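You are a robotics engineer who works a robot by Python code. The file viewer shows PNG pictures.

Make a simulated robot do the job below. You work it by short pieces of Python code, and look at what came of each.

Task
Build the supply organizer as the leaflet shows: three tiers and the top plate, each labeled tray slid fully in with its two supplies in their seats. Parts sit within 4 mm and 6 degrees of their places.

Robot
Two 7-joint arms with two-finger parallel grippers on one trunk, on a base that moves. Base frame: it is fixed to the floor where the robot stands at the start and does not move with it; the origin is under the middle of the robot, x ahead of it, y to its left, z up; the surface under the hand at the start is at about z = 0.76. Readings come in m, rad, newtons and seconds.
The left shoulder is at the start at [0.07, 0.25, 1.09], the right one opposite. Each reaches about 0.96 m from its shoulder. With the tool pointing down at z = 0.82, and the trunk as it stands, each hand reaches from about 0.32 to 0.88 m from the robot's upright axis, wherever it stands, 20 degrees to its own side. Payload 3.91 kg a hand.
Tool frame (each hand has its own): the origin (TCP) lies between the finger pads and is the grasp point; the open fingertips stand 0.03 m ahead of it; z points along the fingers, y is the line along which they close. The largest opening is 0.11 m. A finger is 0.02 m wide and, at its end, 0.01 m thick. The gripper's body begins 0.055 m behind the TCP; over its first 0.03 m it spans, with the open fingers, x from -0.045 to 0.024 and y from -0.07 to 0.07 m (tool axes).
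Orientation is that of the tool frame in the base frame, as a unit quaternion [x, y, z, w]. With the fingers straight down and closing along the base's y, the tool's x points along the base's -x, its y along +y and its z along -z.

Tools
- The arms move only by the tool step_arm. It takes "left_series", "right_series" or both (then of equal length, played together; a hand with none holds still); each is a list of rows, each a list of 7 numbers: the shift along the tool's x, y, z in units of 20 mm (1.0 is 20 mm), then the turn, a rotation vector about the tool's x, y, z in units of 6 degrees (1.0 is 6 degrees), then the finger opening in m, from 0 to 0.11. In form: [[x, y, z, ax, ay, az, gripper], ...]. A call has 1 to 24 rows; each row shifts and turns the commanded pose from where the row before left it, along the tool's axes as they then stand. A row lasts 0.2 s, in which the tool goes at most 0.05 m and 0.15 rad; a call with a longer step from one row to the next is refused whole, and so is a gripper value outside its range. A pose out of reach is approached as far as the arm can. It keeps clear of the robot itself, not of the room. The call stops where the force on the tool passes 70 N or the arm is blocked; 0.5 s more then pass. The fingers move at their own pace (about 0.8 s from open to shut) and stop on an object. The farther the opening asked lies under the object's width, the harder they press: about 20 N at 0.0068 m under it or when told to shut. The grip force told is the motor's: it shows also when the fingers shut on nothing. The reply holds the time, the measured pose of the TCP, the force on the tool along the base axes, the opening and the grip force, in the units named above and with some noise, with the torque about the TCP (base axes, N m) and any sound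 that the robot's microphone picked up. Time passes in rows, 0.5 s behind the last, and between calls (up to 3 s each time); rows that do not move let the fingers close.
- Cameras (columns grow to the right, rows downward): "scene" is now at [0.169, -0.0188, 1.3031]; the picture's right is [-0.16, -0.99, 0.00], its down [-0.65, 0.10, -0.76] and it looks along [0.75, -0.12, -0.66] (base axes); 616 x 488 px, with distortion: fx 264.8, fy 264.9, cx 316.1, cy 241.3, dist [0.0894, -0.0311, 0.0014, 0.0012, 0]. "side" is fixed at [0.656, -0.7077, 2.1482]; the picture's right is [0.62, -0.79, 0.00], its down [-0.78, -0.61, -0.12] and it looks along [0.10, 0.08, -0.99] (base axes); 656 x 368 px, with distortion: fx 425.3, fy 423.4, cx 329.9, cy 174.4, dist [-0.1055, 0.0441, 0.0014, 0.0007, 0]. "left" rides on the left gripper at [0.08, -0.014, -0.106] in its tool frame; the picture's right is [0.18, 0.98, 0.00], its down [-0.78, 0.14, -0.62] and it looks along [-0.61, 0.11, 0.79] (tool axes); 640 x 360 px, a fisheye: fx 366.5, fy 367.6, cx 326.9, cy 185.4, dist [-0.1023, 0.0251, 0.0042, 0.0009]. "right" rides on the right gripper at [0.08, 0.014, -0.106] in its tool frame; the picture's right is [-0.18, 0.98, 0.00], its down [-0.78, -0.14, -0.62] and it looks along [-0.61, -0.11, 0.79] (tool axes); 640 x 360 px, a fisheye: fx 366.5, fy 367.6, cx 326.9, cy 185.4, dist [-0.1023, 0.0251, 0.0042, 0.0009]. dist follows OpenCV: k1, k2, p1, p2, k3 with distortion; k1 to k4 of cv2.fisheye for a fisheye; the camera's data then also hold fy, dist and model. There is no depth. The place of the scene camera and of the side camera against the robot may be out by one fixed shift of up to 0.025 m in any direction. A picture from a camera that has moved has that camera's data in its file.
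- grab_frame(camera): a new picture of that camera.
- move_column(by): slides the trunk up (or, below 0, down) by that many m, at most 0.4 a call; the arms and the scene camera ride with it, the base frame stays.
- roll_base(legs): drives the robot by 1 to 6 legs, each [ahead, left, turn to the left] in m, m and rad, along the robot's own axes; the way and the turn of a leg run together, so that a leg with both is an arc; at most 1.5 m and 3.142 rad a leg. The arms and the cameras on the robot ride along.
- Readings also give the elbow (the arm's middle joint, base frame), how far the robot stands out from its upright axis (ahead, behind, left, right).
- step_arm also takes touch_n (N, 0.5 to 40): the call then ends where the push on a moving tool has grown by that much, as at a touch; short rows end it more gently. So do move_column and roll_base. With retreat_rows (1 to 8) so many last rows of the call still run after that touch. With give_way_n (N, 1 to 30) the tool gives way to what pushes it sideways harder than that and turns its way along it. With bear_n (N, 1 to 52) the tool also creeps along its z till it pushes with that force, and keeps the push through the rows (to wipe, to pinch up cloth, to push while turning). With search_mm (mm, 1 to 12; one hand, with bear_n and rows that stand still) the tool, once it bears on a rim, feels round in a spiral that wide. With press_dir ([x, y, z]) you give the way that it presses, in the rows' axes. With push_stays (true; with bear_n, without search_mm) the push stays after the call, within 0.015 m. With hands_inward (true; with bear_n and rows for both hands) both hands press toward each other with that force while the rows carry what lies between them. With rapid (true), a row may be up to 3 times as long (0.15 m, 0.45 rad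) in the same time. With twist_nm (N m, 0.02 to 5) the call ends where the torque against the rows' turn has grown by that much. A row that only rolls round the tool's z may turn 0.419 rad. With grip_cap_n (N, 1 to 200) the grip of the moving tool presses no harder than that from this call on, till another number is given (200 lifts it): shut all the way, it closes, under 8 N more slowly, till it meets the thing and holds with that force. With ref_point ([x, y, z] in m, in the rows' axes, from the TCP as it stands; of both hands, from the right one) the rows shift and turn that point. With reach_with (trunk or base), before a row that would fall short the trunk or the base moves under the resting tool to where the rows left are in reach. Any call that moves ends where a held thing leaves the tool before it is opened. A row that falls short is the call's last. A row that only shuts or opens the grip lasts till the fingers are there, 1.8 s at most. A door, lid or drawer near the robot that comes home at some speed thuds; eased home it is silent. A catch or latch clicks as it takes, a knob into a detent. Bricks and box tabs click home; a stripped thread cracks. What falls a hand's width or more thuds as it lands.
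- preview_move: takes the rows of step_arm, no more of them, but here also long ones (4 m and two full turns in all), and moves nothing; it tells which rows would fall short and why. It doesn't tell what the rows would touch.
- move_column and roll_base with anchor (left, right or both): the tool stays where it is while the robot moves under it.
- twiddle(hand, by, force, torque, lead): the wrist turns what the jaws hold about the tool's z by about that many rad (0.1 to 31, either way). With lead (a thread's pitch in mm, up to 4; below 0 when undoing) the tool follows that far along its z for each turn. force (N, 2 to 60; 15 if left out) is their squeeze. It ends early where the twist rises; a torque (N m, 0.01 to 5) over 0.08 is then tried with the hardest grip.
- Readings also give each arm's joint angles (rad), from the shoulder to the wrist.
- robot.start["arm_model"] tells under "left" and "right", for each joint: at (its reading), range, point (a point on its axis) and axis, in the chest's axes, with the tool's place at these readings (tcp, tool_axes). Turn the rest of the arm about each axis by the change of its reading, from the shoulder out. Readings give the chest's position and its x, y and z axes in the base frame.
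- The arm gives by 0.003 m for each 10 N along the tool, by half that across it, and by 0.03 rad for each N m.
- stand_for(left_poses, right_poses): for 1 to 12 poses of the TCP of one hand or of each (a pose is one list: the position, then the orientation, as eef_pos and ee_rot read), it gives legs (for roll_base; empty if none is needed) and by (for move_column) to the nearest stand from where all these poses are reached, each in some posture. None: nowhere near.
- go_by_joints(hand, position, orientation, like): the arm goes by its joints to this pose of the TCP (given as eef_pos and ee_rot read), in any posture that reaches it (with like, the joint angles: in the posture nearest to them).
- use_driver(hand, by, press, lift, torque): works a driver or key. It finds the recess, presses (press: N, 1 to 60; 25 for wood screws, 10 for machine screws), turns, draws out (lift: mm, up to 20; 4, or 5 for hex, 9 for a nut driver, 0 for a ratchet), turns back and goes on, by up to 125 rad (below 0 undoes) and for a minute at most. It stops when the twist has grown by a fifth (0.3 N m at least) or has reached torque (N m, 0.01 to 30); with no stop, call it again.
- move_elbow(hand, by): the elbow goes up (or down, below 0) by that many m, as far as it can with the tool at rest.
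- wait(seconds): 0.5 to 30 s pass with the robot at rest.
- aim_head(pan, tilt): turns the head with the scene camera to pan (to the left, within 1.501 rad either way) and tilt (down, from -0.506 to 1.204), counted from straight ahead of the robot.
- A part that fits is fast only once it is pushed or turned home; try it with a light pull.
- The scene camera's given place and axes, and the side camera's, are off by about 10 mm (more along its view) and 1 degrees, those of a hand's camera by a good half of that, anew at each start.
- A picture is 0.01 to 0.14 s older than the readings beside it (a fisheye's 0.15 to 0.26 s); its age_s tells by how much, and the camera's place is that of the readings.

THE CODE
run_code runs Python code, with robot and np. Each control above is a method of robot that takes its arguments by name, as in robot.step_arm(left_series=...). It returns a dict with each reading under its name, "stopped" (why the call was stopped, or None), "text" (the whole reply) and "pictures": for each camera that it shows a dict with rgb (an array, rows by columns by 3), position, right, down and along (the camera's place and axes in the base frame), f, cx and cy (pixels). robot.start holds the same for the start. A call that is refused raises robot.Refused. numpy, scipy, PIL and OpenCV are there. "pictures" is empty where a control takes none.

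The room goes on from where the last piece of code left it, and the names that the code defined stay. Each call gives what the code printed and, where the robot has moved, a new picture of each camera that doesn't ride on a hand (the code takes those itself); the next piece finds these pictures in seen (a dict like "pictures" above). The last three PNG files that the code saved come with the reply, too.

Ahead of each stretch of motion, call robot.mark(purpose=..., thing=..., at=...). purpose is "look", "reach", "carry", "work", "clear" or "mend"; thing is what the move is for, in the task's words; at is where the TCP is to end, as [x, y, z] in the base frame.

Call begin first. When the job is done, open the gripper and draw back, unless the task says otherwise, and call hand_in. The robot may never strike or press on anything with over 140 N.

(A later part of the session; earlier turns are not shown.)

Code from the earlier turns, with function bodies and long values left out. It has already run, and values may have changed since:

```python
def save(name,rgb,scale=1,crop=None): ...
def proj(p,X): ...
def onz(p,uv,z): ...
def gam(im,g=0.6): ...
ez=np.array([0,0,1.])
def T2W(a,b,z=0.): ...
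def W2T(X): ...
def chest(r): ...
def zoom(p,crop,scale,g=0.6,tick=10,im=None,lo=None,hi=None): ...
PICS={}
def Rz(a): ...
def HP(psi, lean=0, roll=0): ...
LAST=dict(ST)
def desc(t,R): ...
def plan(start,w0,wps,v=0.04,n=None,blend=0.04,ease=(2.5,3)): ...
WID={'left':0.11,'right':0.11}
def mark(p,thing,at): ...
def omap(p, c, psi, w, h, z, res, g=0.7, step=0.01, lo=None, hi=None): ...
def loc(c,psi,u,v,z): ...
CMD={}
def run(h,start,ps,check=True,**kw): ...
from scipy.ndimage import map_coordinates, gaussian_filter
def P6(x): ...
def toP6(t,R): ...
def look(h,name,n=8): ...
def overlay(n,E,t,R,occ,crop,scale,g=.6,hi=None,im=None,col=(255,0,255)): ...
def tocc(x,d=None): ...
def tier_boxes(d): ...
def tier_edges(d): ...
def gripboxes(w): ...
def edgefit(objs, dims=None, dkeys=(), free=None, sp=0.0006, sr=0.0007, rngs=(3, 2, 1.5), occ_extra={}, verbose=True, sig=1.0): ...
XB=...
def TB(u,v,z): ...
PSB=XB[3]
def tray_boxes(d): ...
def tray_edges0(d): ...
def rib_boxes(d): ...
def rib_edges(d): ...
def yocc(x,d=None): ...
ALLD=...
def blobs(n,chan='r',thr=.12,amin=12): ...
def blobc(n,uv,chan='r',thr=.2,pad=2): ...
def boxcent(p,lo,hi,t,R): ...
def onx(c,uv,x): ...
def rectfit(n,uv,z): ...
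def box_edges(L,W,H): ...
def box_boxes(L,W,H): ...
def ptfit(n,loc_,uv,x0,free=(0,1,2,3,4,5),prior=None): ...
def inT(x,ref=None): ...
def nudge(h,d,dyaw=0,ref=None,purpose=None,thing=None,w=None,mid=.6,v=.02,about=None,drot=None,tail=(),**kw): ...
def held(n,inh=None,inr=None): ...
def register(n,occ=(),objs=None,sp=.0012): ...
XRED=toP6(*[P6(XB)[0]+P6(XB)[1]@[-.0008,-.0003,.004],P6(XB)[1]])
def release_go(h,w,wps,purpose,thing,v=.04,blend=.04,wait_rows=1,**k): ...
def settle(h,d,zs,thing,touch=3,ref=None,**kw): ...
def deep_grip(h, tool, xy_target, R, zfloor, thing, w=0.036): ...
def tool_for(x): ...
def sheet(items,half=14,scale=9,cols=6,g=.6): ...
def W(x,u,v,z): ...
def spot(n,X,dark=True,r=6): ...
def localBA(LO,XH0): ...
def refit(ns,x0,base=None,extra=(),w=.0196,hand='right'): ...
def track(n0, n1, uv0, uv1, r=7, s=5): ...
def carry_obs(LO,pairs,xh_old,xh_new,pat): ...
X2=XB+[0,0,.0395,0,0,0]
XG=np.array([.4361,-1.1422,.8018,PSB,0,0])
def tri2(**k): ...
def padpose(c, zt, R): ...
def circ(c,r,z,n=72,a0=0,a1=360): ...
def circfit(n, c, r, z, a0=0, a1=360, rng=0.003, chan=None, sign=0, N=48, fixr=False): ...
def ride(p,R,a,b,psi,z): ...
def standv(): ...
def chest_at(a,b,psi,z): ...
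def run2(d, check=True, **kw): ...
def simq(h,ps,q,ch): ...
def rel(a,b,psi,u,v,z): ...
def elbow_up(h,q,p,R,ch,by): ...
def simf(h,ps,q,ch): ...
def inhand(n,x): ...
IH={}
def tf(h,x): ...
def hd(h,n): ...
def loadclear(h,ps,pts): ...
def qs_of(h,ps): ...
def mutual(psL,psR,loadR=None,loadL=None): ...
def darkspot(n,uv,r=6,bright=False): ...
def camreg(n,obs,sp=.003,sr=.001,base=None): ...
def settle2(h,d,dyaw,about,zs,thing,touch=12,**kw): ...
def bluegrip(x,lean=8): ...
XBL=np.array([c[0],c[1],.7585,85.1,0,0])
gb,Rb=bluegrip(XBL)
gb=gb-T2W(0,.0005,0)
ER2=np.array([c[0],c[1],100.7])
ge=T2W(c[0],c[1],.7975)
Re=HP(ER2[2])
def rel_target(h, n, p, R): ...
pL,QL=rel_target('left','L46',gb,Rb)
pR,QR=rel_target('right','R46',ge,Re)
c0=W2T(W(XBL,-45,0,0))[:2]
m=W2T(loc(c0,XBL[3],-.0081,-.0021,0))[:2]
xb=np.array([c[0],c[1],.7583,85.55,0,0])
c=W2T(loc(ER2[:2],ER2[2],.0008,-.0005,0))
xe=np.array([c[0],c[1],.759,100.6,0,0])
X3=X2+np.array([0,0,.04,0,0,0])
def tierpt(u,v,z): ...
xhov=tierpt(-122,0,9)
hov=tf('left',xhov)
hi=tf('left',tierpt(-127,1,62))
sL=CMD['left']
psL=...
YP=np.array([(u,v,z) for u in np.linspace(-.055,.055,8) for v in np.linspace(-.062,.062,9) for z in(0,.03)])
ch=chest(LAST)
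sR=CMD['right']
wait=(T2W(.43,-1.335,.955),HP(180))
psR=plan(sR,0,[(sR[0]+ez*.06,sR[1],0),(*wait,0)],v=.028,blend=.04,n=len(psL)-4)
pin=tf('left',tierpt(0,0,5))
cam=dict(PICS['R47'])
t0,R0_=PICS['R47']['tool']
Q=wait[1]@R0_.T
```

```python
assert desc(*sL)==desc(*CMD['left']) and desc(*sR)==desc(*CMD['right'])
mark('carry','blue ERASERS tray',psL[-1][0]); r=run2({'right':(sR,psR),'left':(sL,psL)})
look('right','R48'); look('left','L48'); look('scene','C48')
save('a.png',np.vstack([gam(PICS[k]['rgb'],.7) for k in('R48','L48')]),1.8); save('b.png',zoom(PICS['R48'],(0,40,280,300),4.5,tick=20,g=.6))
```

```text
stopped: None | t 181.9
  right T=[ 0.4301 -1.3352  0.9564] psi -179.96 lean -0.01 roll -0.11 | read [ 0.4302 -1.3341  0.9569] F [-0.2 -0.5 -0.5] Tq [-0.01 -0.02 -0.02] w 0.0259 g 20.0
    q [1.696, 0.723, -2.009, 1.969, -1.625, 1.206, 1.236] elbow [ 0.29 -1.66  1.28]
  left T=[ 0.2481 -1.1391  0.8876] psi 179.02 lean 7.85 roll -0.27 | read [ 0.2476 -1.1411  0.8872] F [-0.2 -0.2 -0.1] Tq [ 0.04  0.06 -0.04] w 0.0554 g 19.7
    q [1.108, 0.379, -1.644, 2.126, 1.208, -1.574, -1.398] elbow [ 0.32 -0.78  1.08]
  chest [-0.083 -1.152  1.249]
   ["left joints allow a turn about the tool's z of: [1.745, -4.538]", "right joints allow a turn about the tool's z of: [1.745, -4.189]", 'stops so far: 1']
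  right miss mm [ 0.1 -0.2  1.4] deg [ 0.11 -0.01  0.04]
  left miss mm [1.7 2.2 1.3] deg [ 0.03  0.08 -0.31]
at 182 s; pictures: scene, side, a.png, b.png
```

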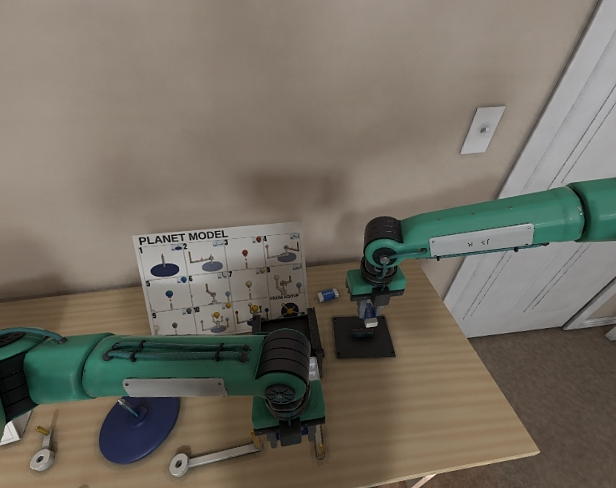

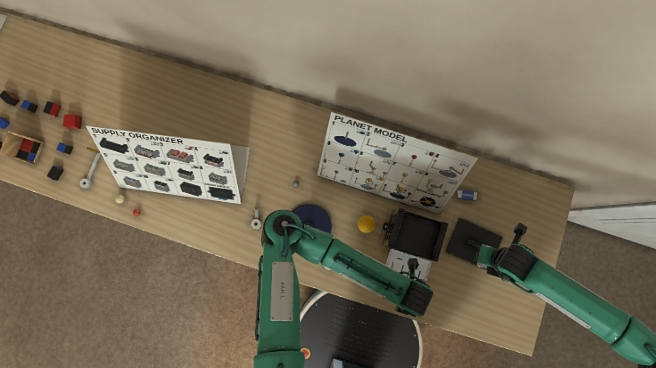

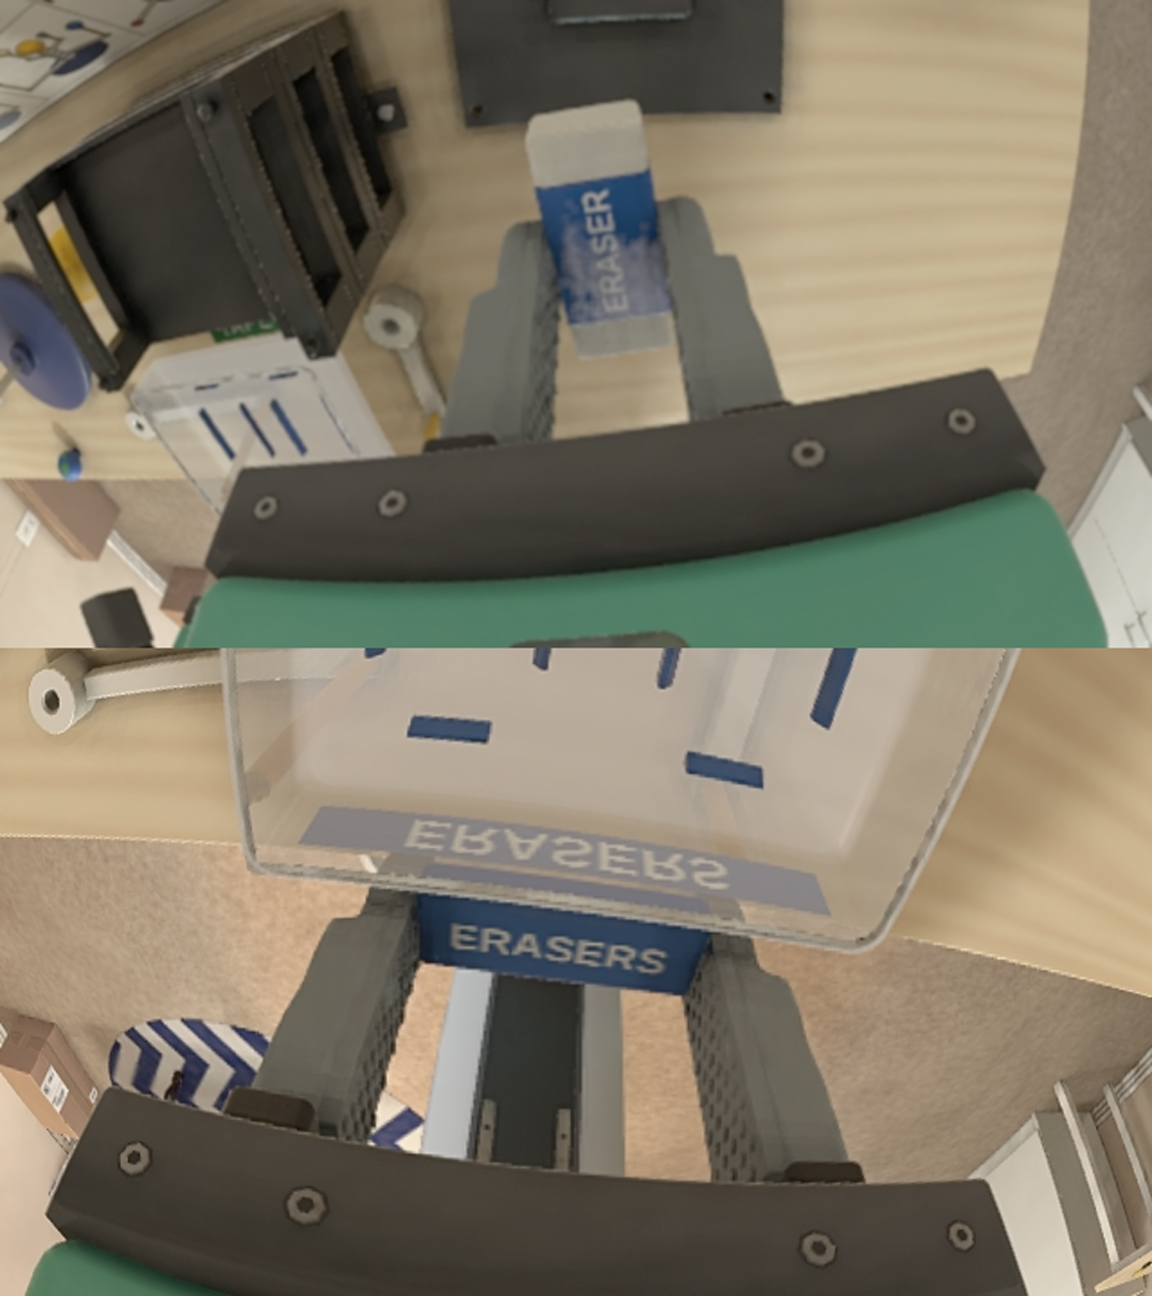

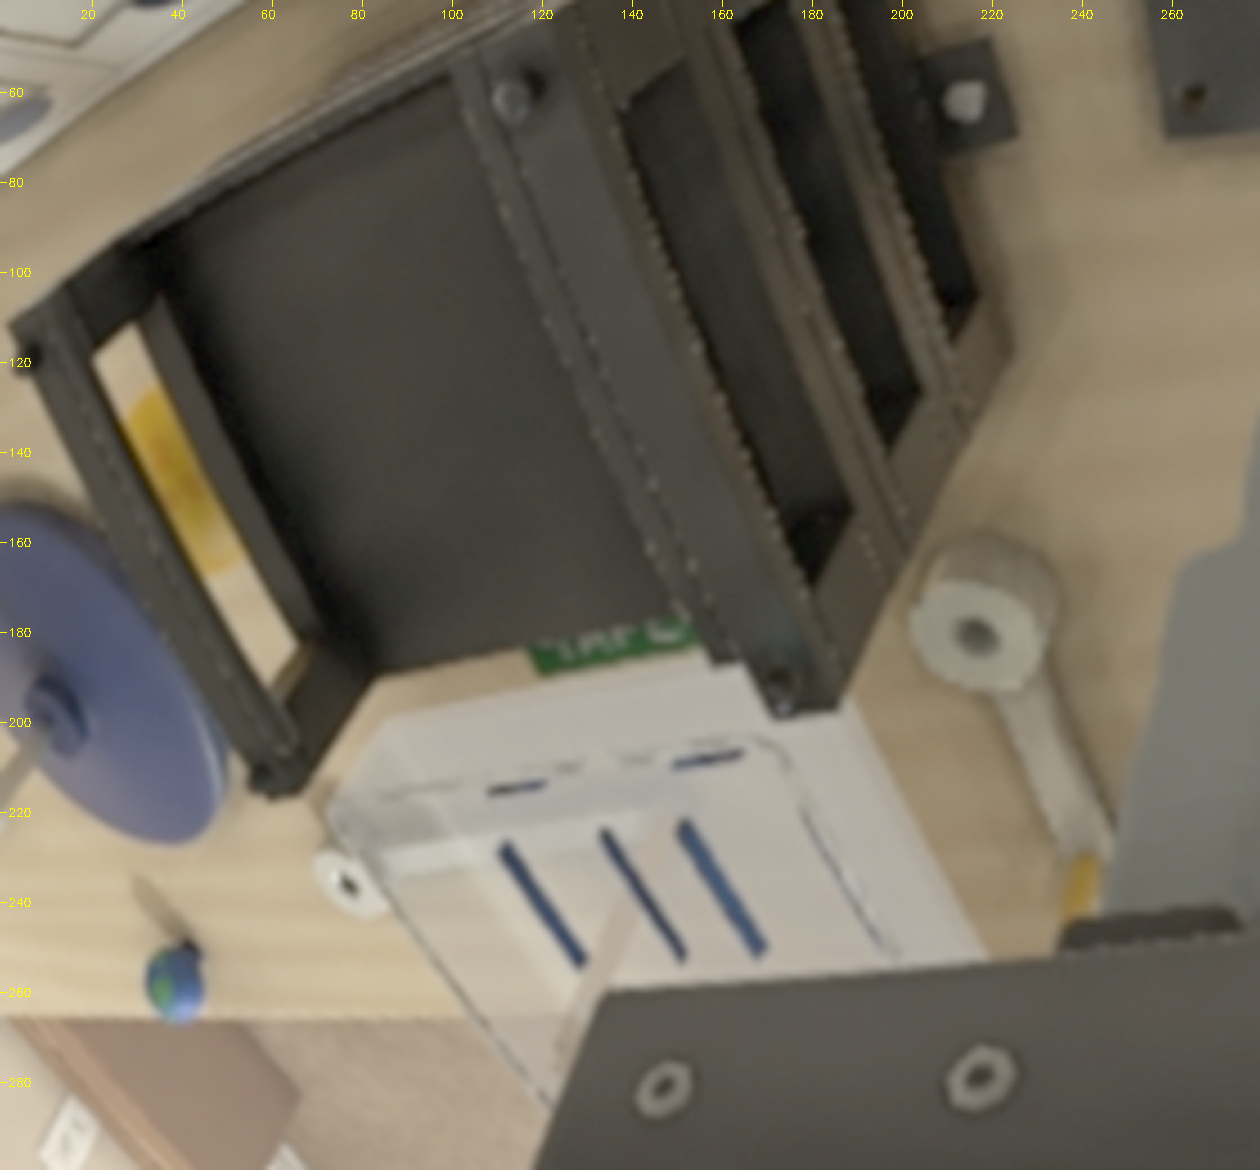

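```python
xh=hd('left','L48'); print(xh)
EO=(*P6(hd('right','R48')),np.array([((-.032,-.013,0),(.032,.013,.015))]))
register('R48',[EO,yocc(XG),yocc(XRED)],[XB,X2,X3],sp=.002)
cam48=PICS['R48']
occ=[tocc(XB),tocc(X2),tocc(X3),yocc(xh)]; crop=(0,30,240,290)
im=overlay('R48',tier_edges(ALLD),*P6(X3),occ,crop,5,g=.6); im=overlay('R48',tier_edges(ALLD),*P6(X2),occ,crop,5,im=im,col=(0,255,255)); im=overlay('R48',tray_edges0(ALLD),*P6(xh),occ,crop,5,im=im,col=(255,0,0)); save('a.png',im)
c=W2T(W(X3,-85,0,0))[:2]
save('b.png',np.vstack([omap(PICS['R48'],c,PSB,.18,.08,z,.00015,g=1.,lo=40,hi=200) for z in(xh[2]+.0305,xh[2]+.0035)]))
```

```text
[ 0.3161 -1.1396  0.8486 -0.5633  0.0776  0.033 ]
{}
pose [ 0.4365 -1.142   0.7583 -0.257   0.      0.    ] +- [0.]
pose [ 0.4365 -1.142   0.7983 -0.257   0.      0.    ] +- [0.]
pose [ 0.4365 -1.142   0.8383 -0.257   0.      0.    ] +- [0.]
   0 R48 302 rms 0.45 [ 0.2  0.5 -1.8]
   1 R48 348 rms 0.58 [ 0.2  0.5 -1.8]
   2 R48 503 rms 0.48 [ 0.2  0.5 -1.8]
at 182 s; pictures: a.png, b.png
```

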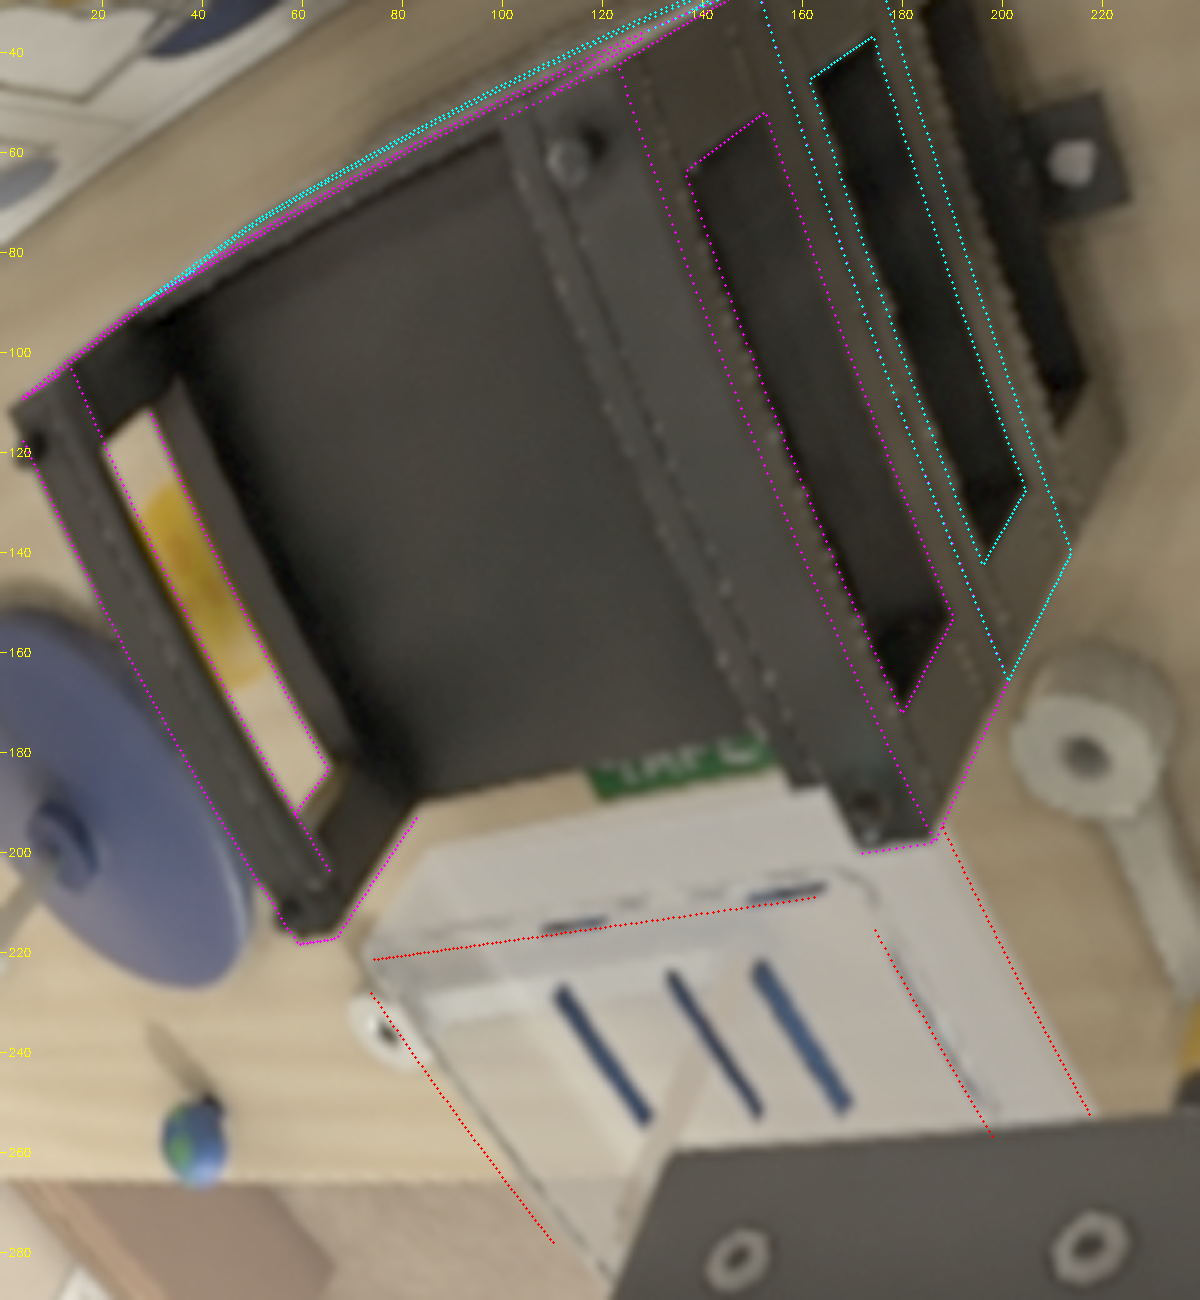

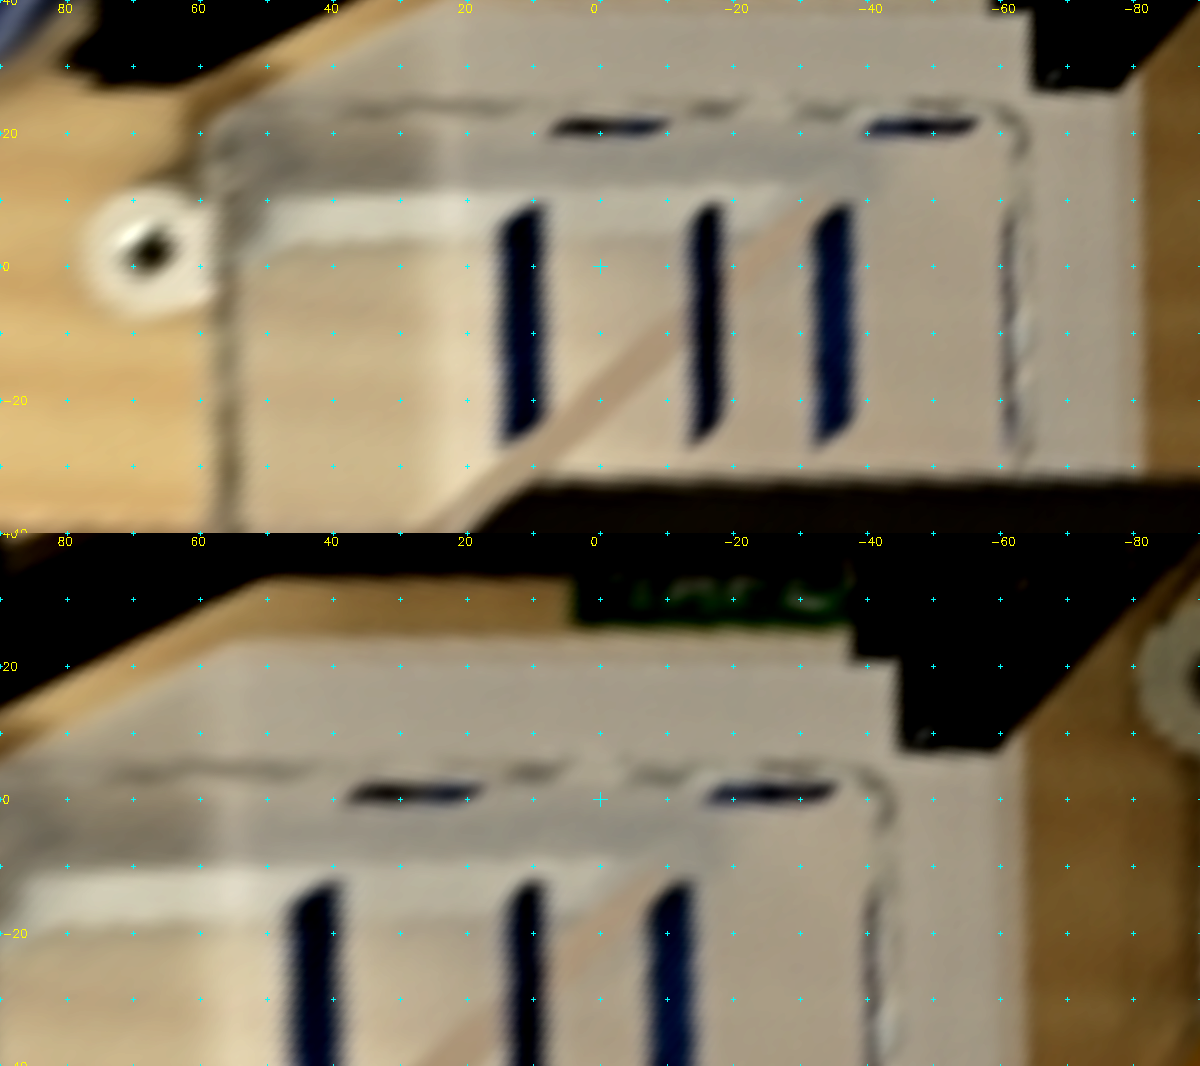

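```python
look('side','S48')
fr=[robot.grab_frame(camera='side')['pictures']['side']['rgb'].astype(float) for _ in range(8)]
p=dict(PICS['S48']); p['rgb']=np.mean(fr,0).astype(np.uint8)
c=W2T(W(X3,-50,0,0))[:2]
im=omap(p,c,PSB,.2,.24,.8787,.00025,g=.7,step=.01); save('a.png',im)
def vprof(p,u0,u1,z,vs):
    X=np.array([[W(X3,u,v,z) for v in vs] for u in np.linspace(u0,u1,25)]); uv=proj(p,X.reshape(-1,3)); g=np.mean(fr,0).mean(2)
    return map_coordinates(g,[uv[:,1],uv[:,0]],order=3).reshape(25,-1).mean(0)
vs=np.arange(-95,95.1,.5)
import matplotlib; matplotlib.use('Agg'); import matplotlib.pyplot as plt
plt.figure(figsize=(13,6))
for u0,u1 in((-50,-15),(20,50),(-100,-75)): plt.plot(vs,vprof(p,u0,u1,40,vs),label=str((u0,u1)))
plt.xticks(np.arange(-90,91,10)); plt.grid(); plt.legend(); plt.tight_layout(); plt.savefig('b.png')
```

```text
Traceback (most recent call last):
  File "code130", line 10, in <module>
    import matplotlib; matplotlib.use('Agg'); import matplotlib.pyplot as plt
    ^^^^^^^^^^^^^^^^^
ModuleNotFoundError: No module named 'matplotlib'
at 182 s; pictures: a.png
```

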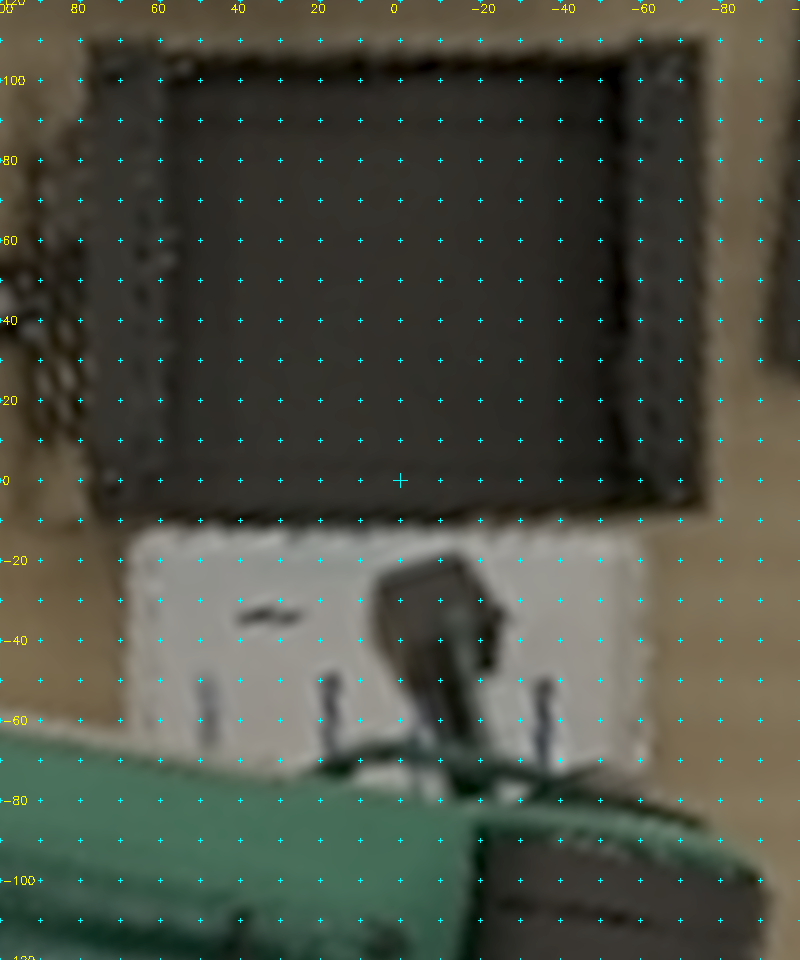

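```python
t,R=CMD['left']; Rr=P6(XB)[1]; Q=Rz(np.radians(.3)); ab=P6(xh)[0]; off=Q@(t-ab)-(t-ab)
seq=[(.001,-.0006,-.0018),(.005,-.0007,-.0026)]+[(u,-.0007,-.0026) for u in(.013,.026,.046,.066,.086,.101,.110,.116,.1195,.1225)]
ps=[(t+off+Rr@np.array(s),Q@R,0.) for s in seq]
mark('work','blue ERASERS tray',ps[-1][0])
r=run('left',(t,R),ps,touch_n=8)
look('left','L49'); look('right','R49'); look('scene','C49')
save('a.png',zoom(PICS['R49'],(0,20,280,280),4.5,tick=20,g=.6)); save('b.png',gam(PICS['L49']['rgb'],.7),2)
```

```text
stopped: None | t 187.4
  left T=[ 0.3677 -1.1416  0.8843] psi 179.33 lean 8.20 roll -0.30 | read [ 0.3679 -1.1434  0.8841] F [-4.7  0.2  0. ] Tq [0.03 0.19 0.11] w 0.0554 g 20.1
    q [1.169, 0.368, -1.576, 1.815, 1.309, -1.539, -1.698] elbow [ 0.33 -0.78  1.1 ]
  chest [-0.084 -1.154  1.249]
   ["left joints allow a turn about the tool's z of: [1.222, -4.887]", 'stops so far: 1']
  miss mm [-1.2  1.3  0.7] deg [ 0.07  0.42 -0.3 ]
at 187 s; pictures: scene, side, a.png, b.png
```

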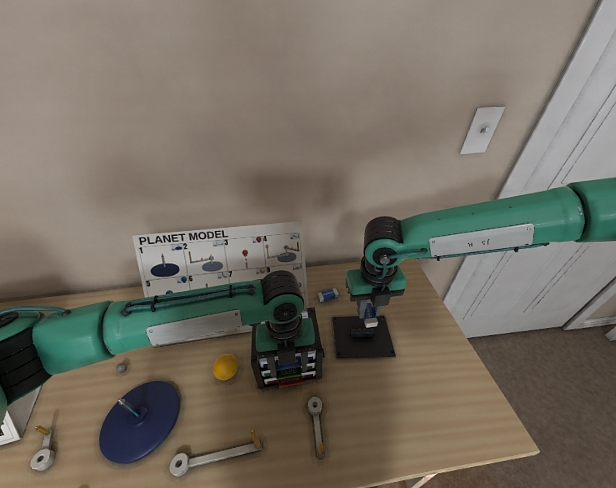

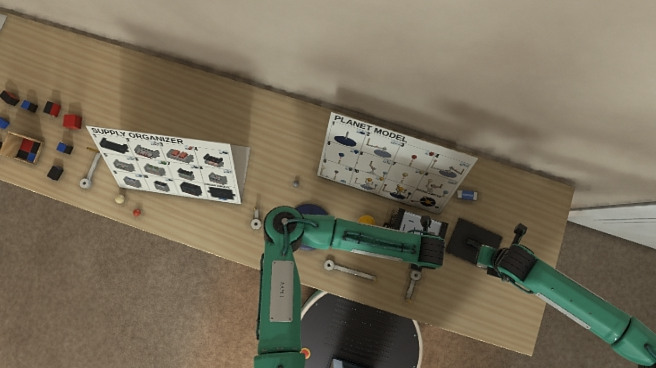

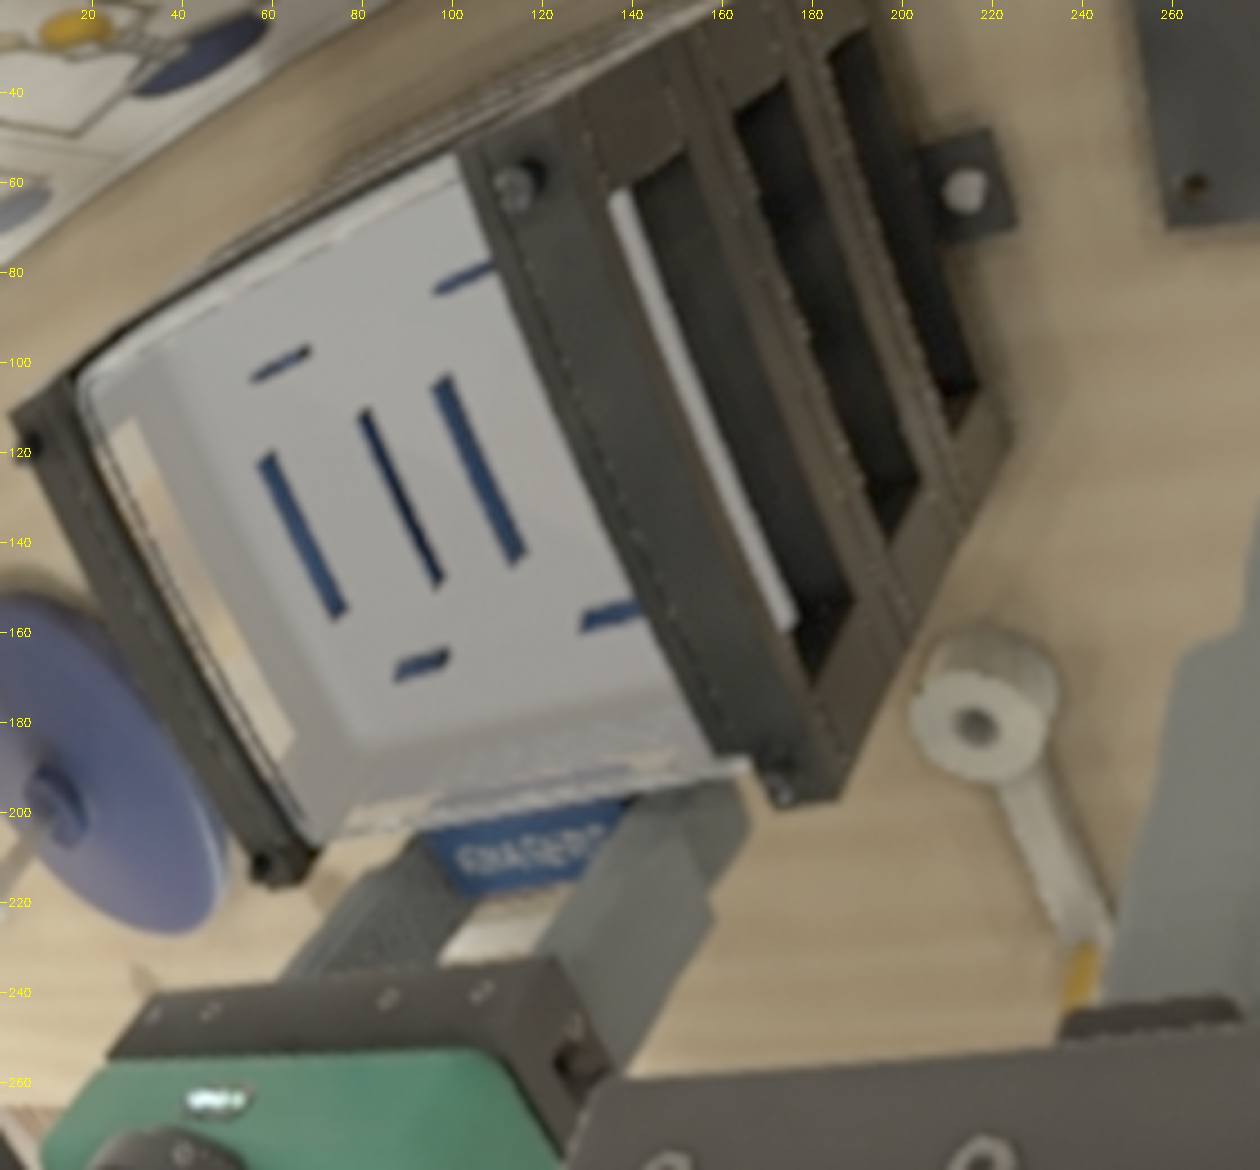

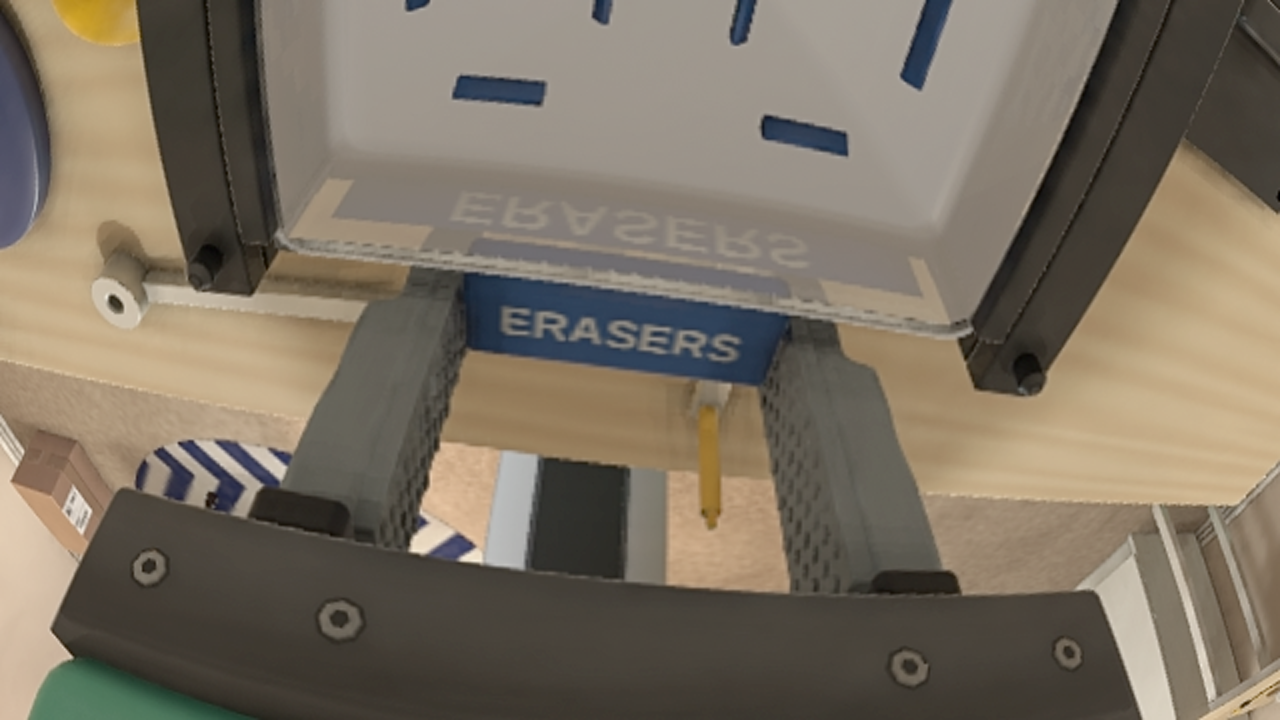

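```python
t,R=CMD['left']; sL=(t,R); t1=t-T2W(.001,0,0)
obsL=(T2W(.41,-.945,.99),HP(180,8))
psL=[(t1,R,.071),(t1,R,.071)]+plan((t1,R),.071,[(t1+T2W(-.004,0,.075),R,.071),(*obsL,.06)],v=.04,blend=.04)
XBT=tierpt(-.3,0,4)   # blue tray in place
def seat(v,z): return np.array([*W2T(W(XBT,0,v,3.5+z)),180+PSB,0,0])
sR=CMD['right']; hov=tf('right',seat(26.4,15)); hi=tf('right',seat(25,62))
psR=[(*sR,0)]*6+plan(sR,0,[(hi[0]+T2W(0,-.06,.006),hi[1],0),(*hi,0),(*hov,0)],v=.032,blend=.025)
print(len(psL),len(psR),mutual(psL,psR)); ch=chest(LAST)
print(simf('right',psR,np.array(LAST['right_joint angles']),ch)); print(simf('left',psL,np.array(LAST['left_joint angles']),ch))
print([np.round(W2T(a+b@IH['right'][0]),3).tolist() for a,b,_ in psR[6:]]); print([np.round(W2T(a),3).tolist() for a,b,_ in psL])
```

```text
12 17 [0.077 0.077 0.078 0.069 0.073 0.101 0.123 0.134 0.138 0.138 0.127 0.104 0.076 0.051 0.054 0.051 0.05 ]
(array([ 1.5477,  0.1729, -1.9535,  1.6269, -1.6134,  1.1877,  1.466 ]), 0.0001, 0.55, {}, array([ 0.38, -1.45,  1.23]))
(array([ 1.3035,  0.8378, -1.4285,  1.9753,  1.5119, -1.6477, -2.0107]), 0.0002, 0.36, {}, array([ 0.26, -0.62,  1.18]))
[[0.43, -1.325, 0.915], [0.431, -1.304, 0.914], [0.432, -1.274, 0.914], [0.434, -1.244, 0.914], [0.435, -1.214, 0.914], [0.436, -1.185, 0.914], [0.436, -1.155, 0.912], [0.436, -1.126, 0.905], [0.436, -1.116, 0.883], [0.436, -1.116, 0.867], [0.436, -1.116, 0.861]]
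[[0.368, -1.143, 0.884], [0.368, -1.143, 0.884], [0.367, -1.143, 0.895], [0.366, -1.143, 0.92], [0.367, -1.132, 0.953], [0.374, -1.101, 0.965], [0.382, -1.067, 0.971], [0.389, -1.033, 0.976], [0.397, -0.999, 0.981], [0.404, -0.97, 0.986], [0.408, -0.952, 0.989], [0.41, -0.945, 0.99]]
at 187 s; pictures: none, as the robot has not moved
```

```python
t,R=sL; obsL=(T2W(.41,-.925,.99),HP(180,8))
psL=[(t1,R,.071),(t1,R,.071)]+plan((t1,R),.071,[(t1+T2W(-.004,0,.075),R,.071),(*obsL,.06)],v=.04,blend=.04)
assert desc(*sL)==desc(*CMD['left']) and desc(*sR)==desc(*CMD['right'])
mark('carry','eraser',psR[-1][0]); r=run2({'right':(sR,psR),'left':(sL,psL)})
look('right','R50'); look('left','L50'); look('scene','C50')
save('a.png',zoom(PICS['R50'],(160,0,600,260),3,tick=20,g=.7)); save('b.png',zoom(PICS['L50'],(380,0,640,260),4.5,tick=20,g=.6))
```

```text
stopped: None | t 191.9
  right T=[ 0.4363 -1.1165  0.9004] psi -179.95 lean 0.03 roll -0.02 | read [ 0.4356 -1.1159  0.8998] F [ 0.2 -0.7  0. ] Tq [ 0.02 -0.02 -0.02] w 0.0259 g 20.1
    q [1.532, 0.18, -1.95, 1.635, -1.642, 1.187, 1.475] elbow [ 0.38 -1.45  1.23]
  left T=[ 0.4113 -0.9219  0.9899] psi 179.61 lean 8.06 roll 0.21 | read [ 0.4117 -0.924   0.9905] F [ 0.4  0.4 -0.4] Tq [0. 0. 0.] w 0.06 g 0.0
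    q [1.286, 0.885, -1.417, 1.979, 1.499, -1.641, -2.061] elbow [ 0.24 -0.61  1.18]
  chest [-0.082 -1.15   1.254]
   ["left joints allow a turn about the tool's z of: [0.873, -5.061]", "right joints allow a turn about the tool's z of: [1.571, -4.363]", 'stops so far: 1']
  right miss mm [-0.4 -0.5 -0.8] deg [ 0.07 -0.17  0.17]
  left miss mm [ 1.3  3.1 -0.1] deg [-0.21  0.06 -0.36]
at 192 s; pictures: scene, side, a.png, b.png
```

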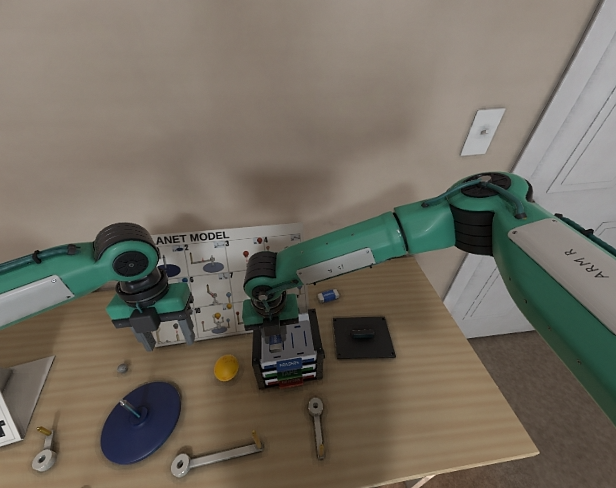

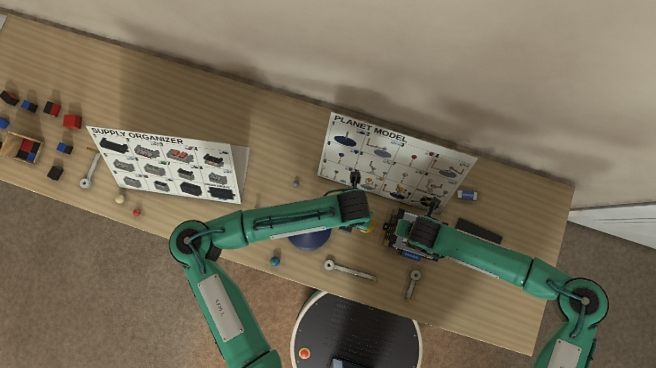

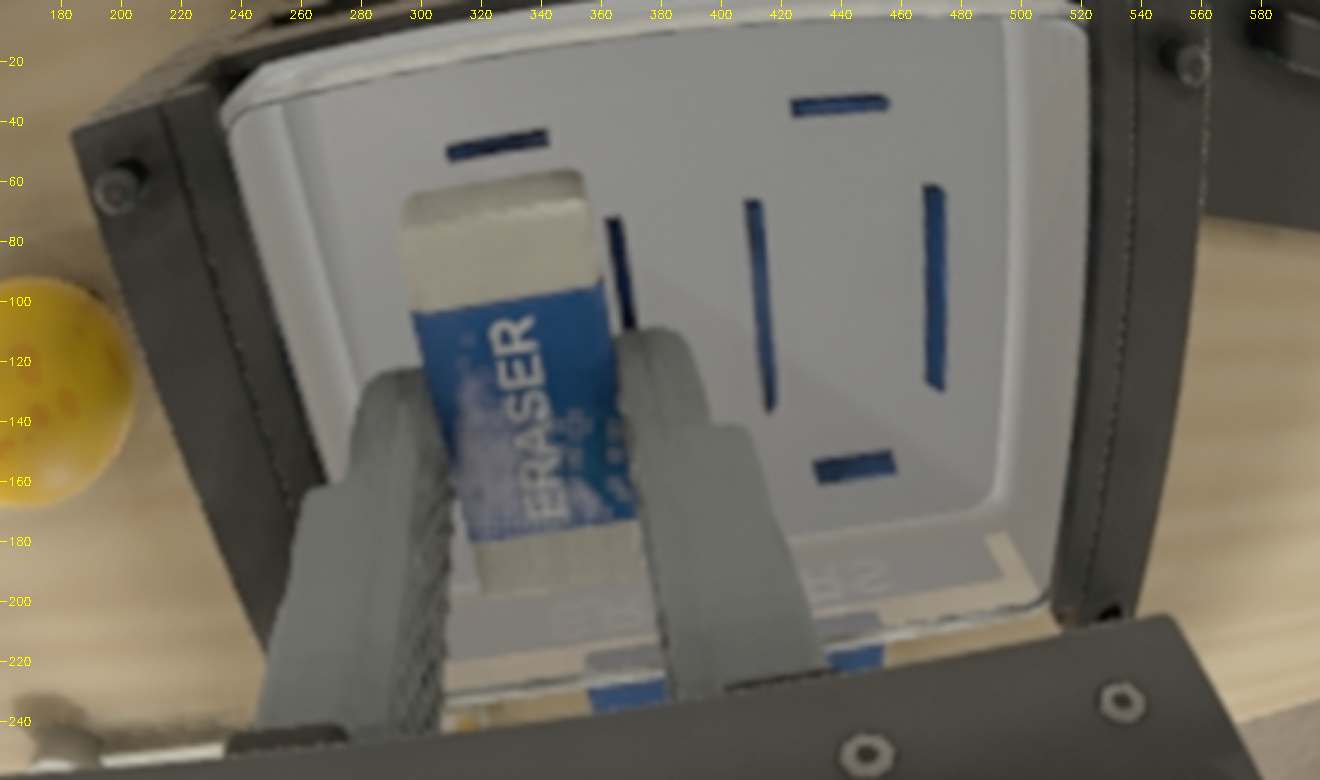

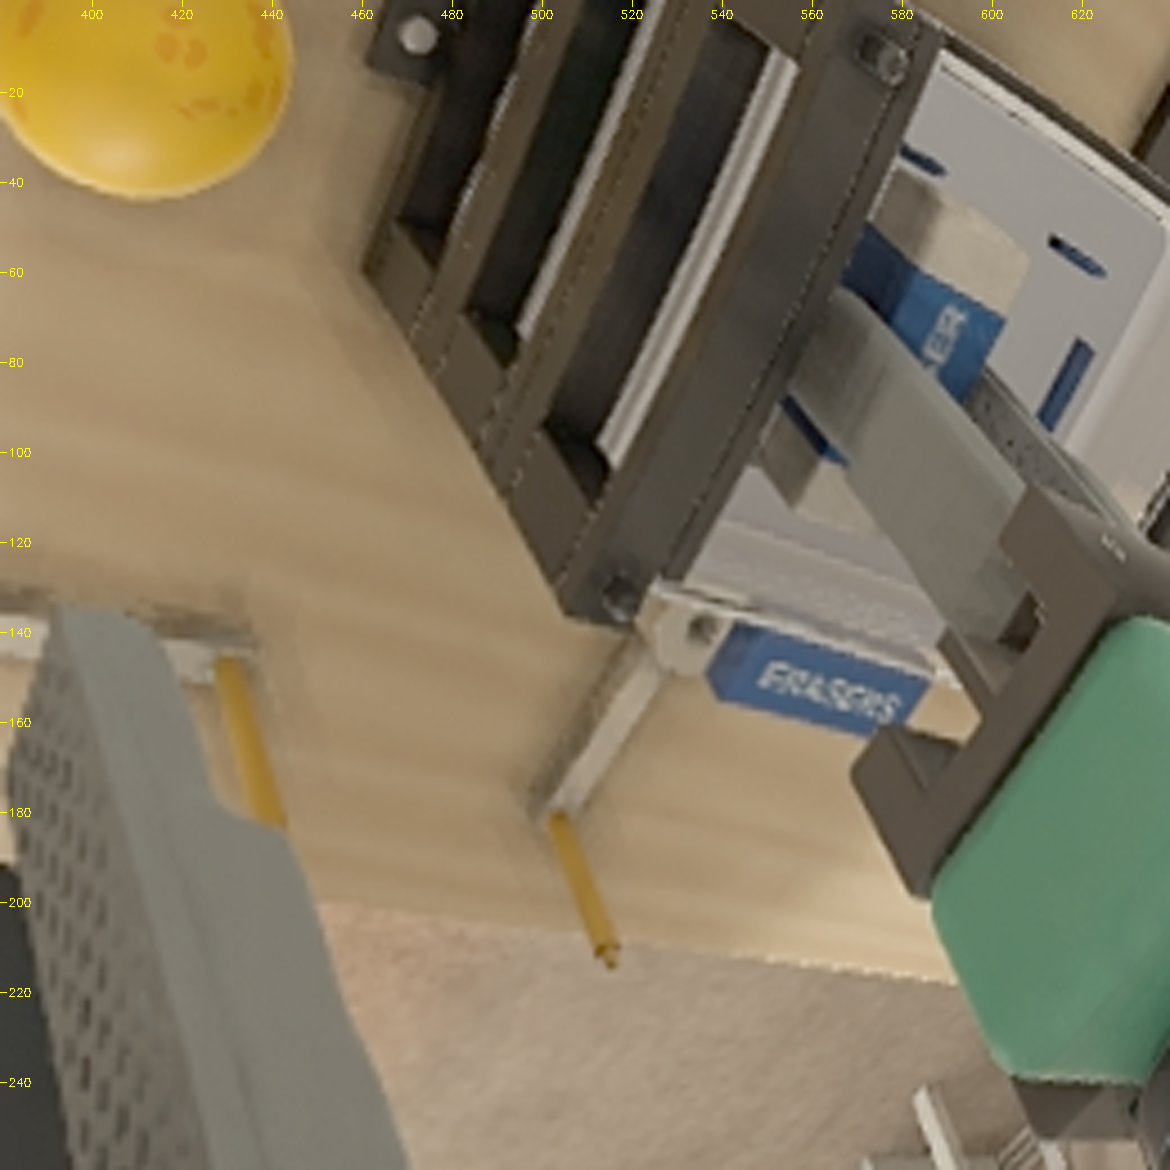

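```python
p=PICS['R50']
for z in(.884,.886,.888):
    X=W2T(onz(p,[(197.8,64.3),(556.8,21.7)],z)); print(z,X[:,:2].round(4).tolist(),np.linalg.norm(X[0]-X[1]).round(4))
print(W2T(W(X3,50.6,70.5,47.5)),W2T(W(X3,50.6,-70.5,47.5)))
xe=hd('right','R50'); print(xe)
zf=.8383+.0075
save('a.png',np.hstack([omap(p,XB[:2],PSB,.11,.09,z,.00016,g=.8) for z in(zf,zf+.0055)]))
save('b.png',omap(p,W2T(W(X3,0,26.4,0))[:2],PSB,.05,.09,xe[2]+.015,.0001,g=.8))
```

```text
0.884 [[0.4858, -1.0715], [0.4853, -1.2164]] 0.1449
0.886 [[0.4862, -1.0724], [0.4858, -1.215]] 0.1426
0.888 [[0.4867, -1.0732], [0.4863, -1.2136]] 0.1403
[ 0.4874 -1.0717  0.8858] [ 0.4868 -1.2127  0.8858]
[  0.436   -1.1161   0.86   179.9137   0.1689  -0.0687]
at 192 s; pictures: a.png, b.png
```

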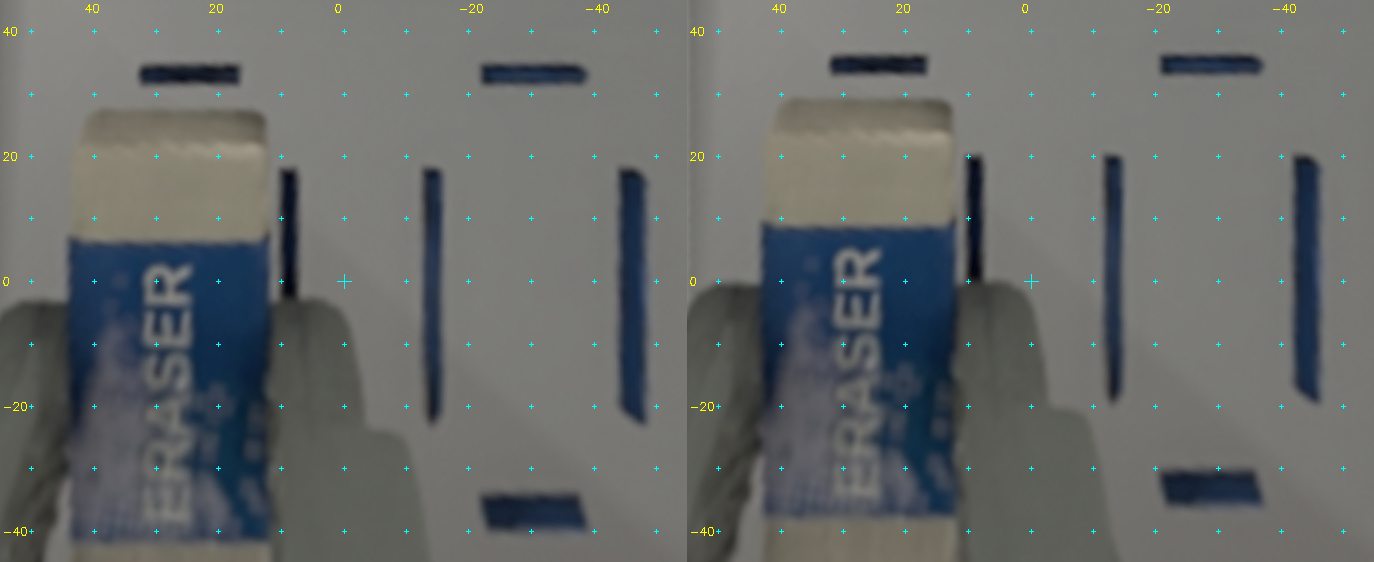

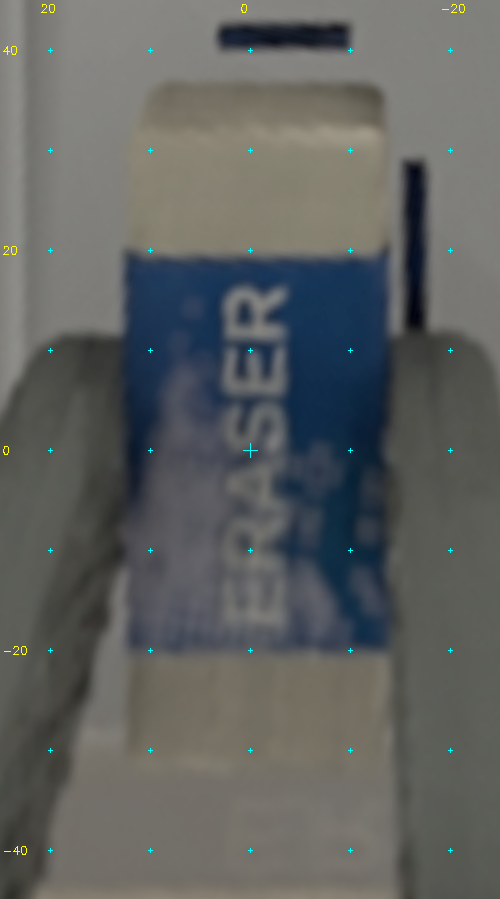

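```python
r=settle('right',(.3,-.8),[-2,-5,-8,-10.5,-12.5,-14.5,-15.5],'eraser',touch=5)
look('right','R51'); print(hd('right','R51'))
save('a.png',zoom(PICS['R51'],(160,0,600,260),3,tick=20,g=.7))
```

```text
stopped: None | t 193.7
  right T=[ 0.4361 -1.1156  0.8867] psi -179.99 lean 0.14 roll -0.03 | read [ 0.4356 -1.1153  0.8865] F [-2.   0.2  1.1] Tq [-0.04  0.06  0.05] w 0.0259 g 19.4
    q [1.511, 0.173, -1.96, 1.616, -1.656, 1.175, 1.47] elbow [ 0.38 -1.45  1.22]
  chest [-0.083 -1.149  1.254]
   ["right joints allow a turn about the tool's z of: [1.571, -4.363]", 'stops so far: 1']
  miss mm [-0.8  1.1  0.9] deg [ 0.08 -0.05  0.14]
[  0.4358  -1.1152   0.8462 179.878    0.0527  -0.0766]
at 194 s; pictures: scene, side, a.png
```

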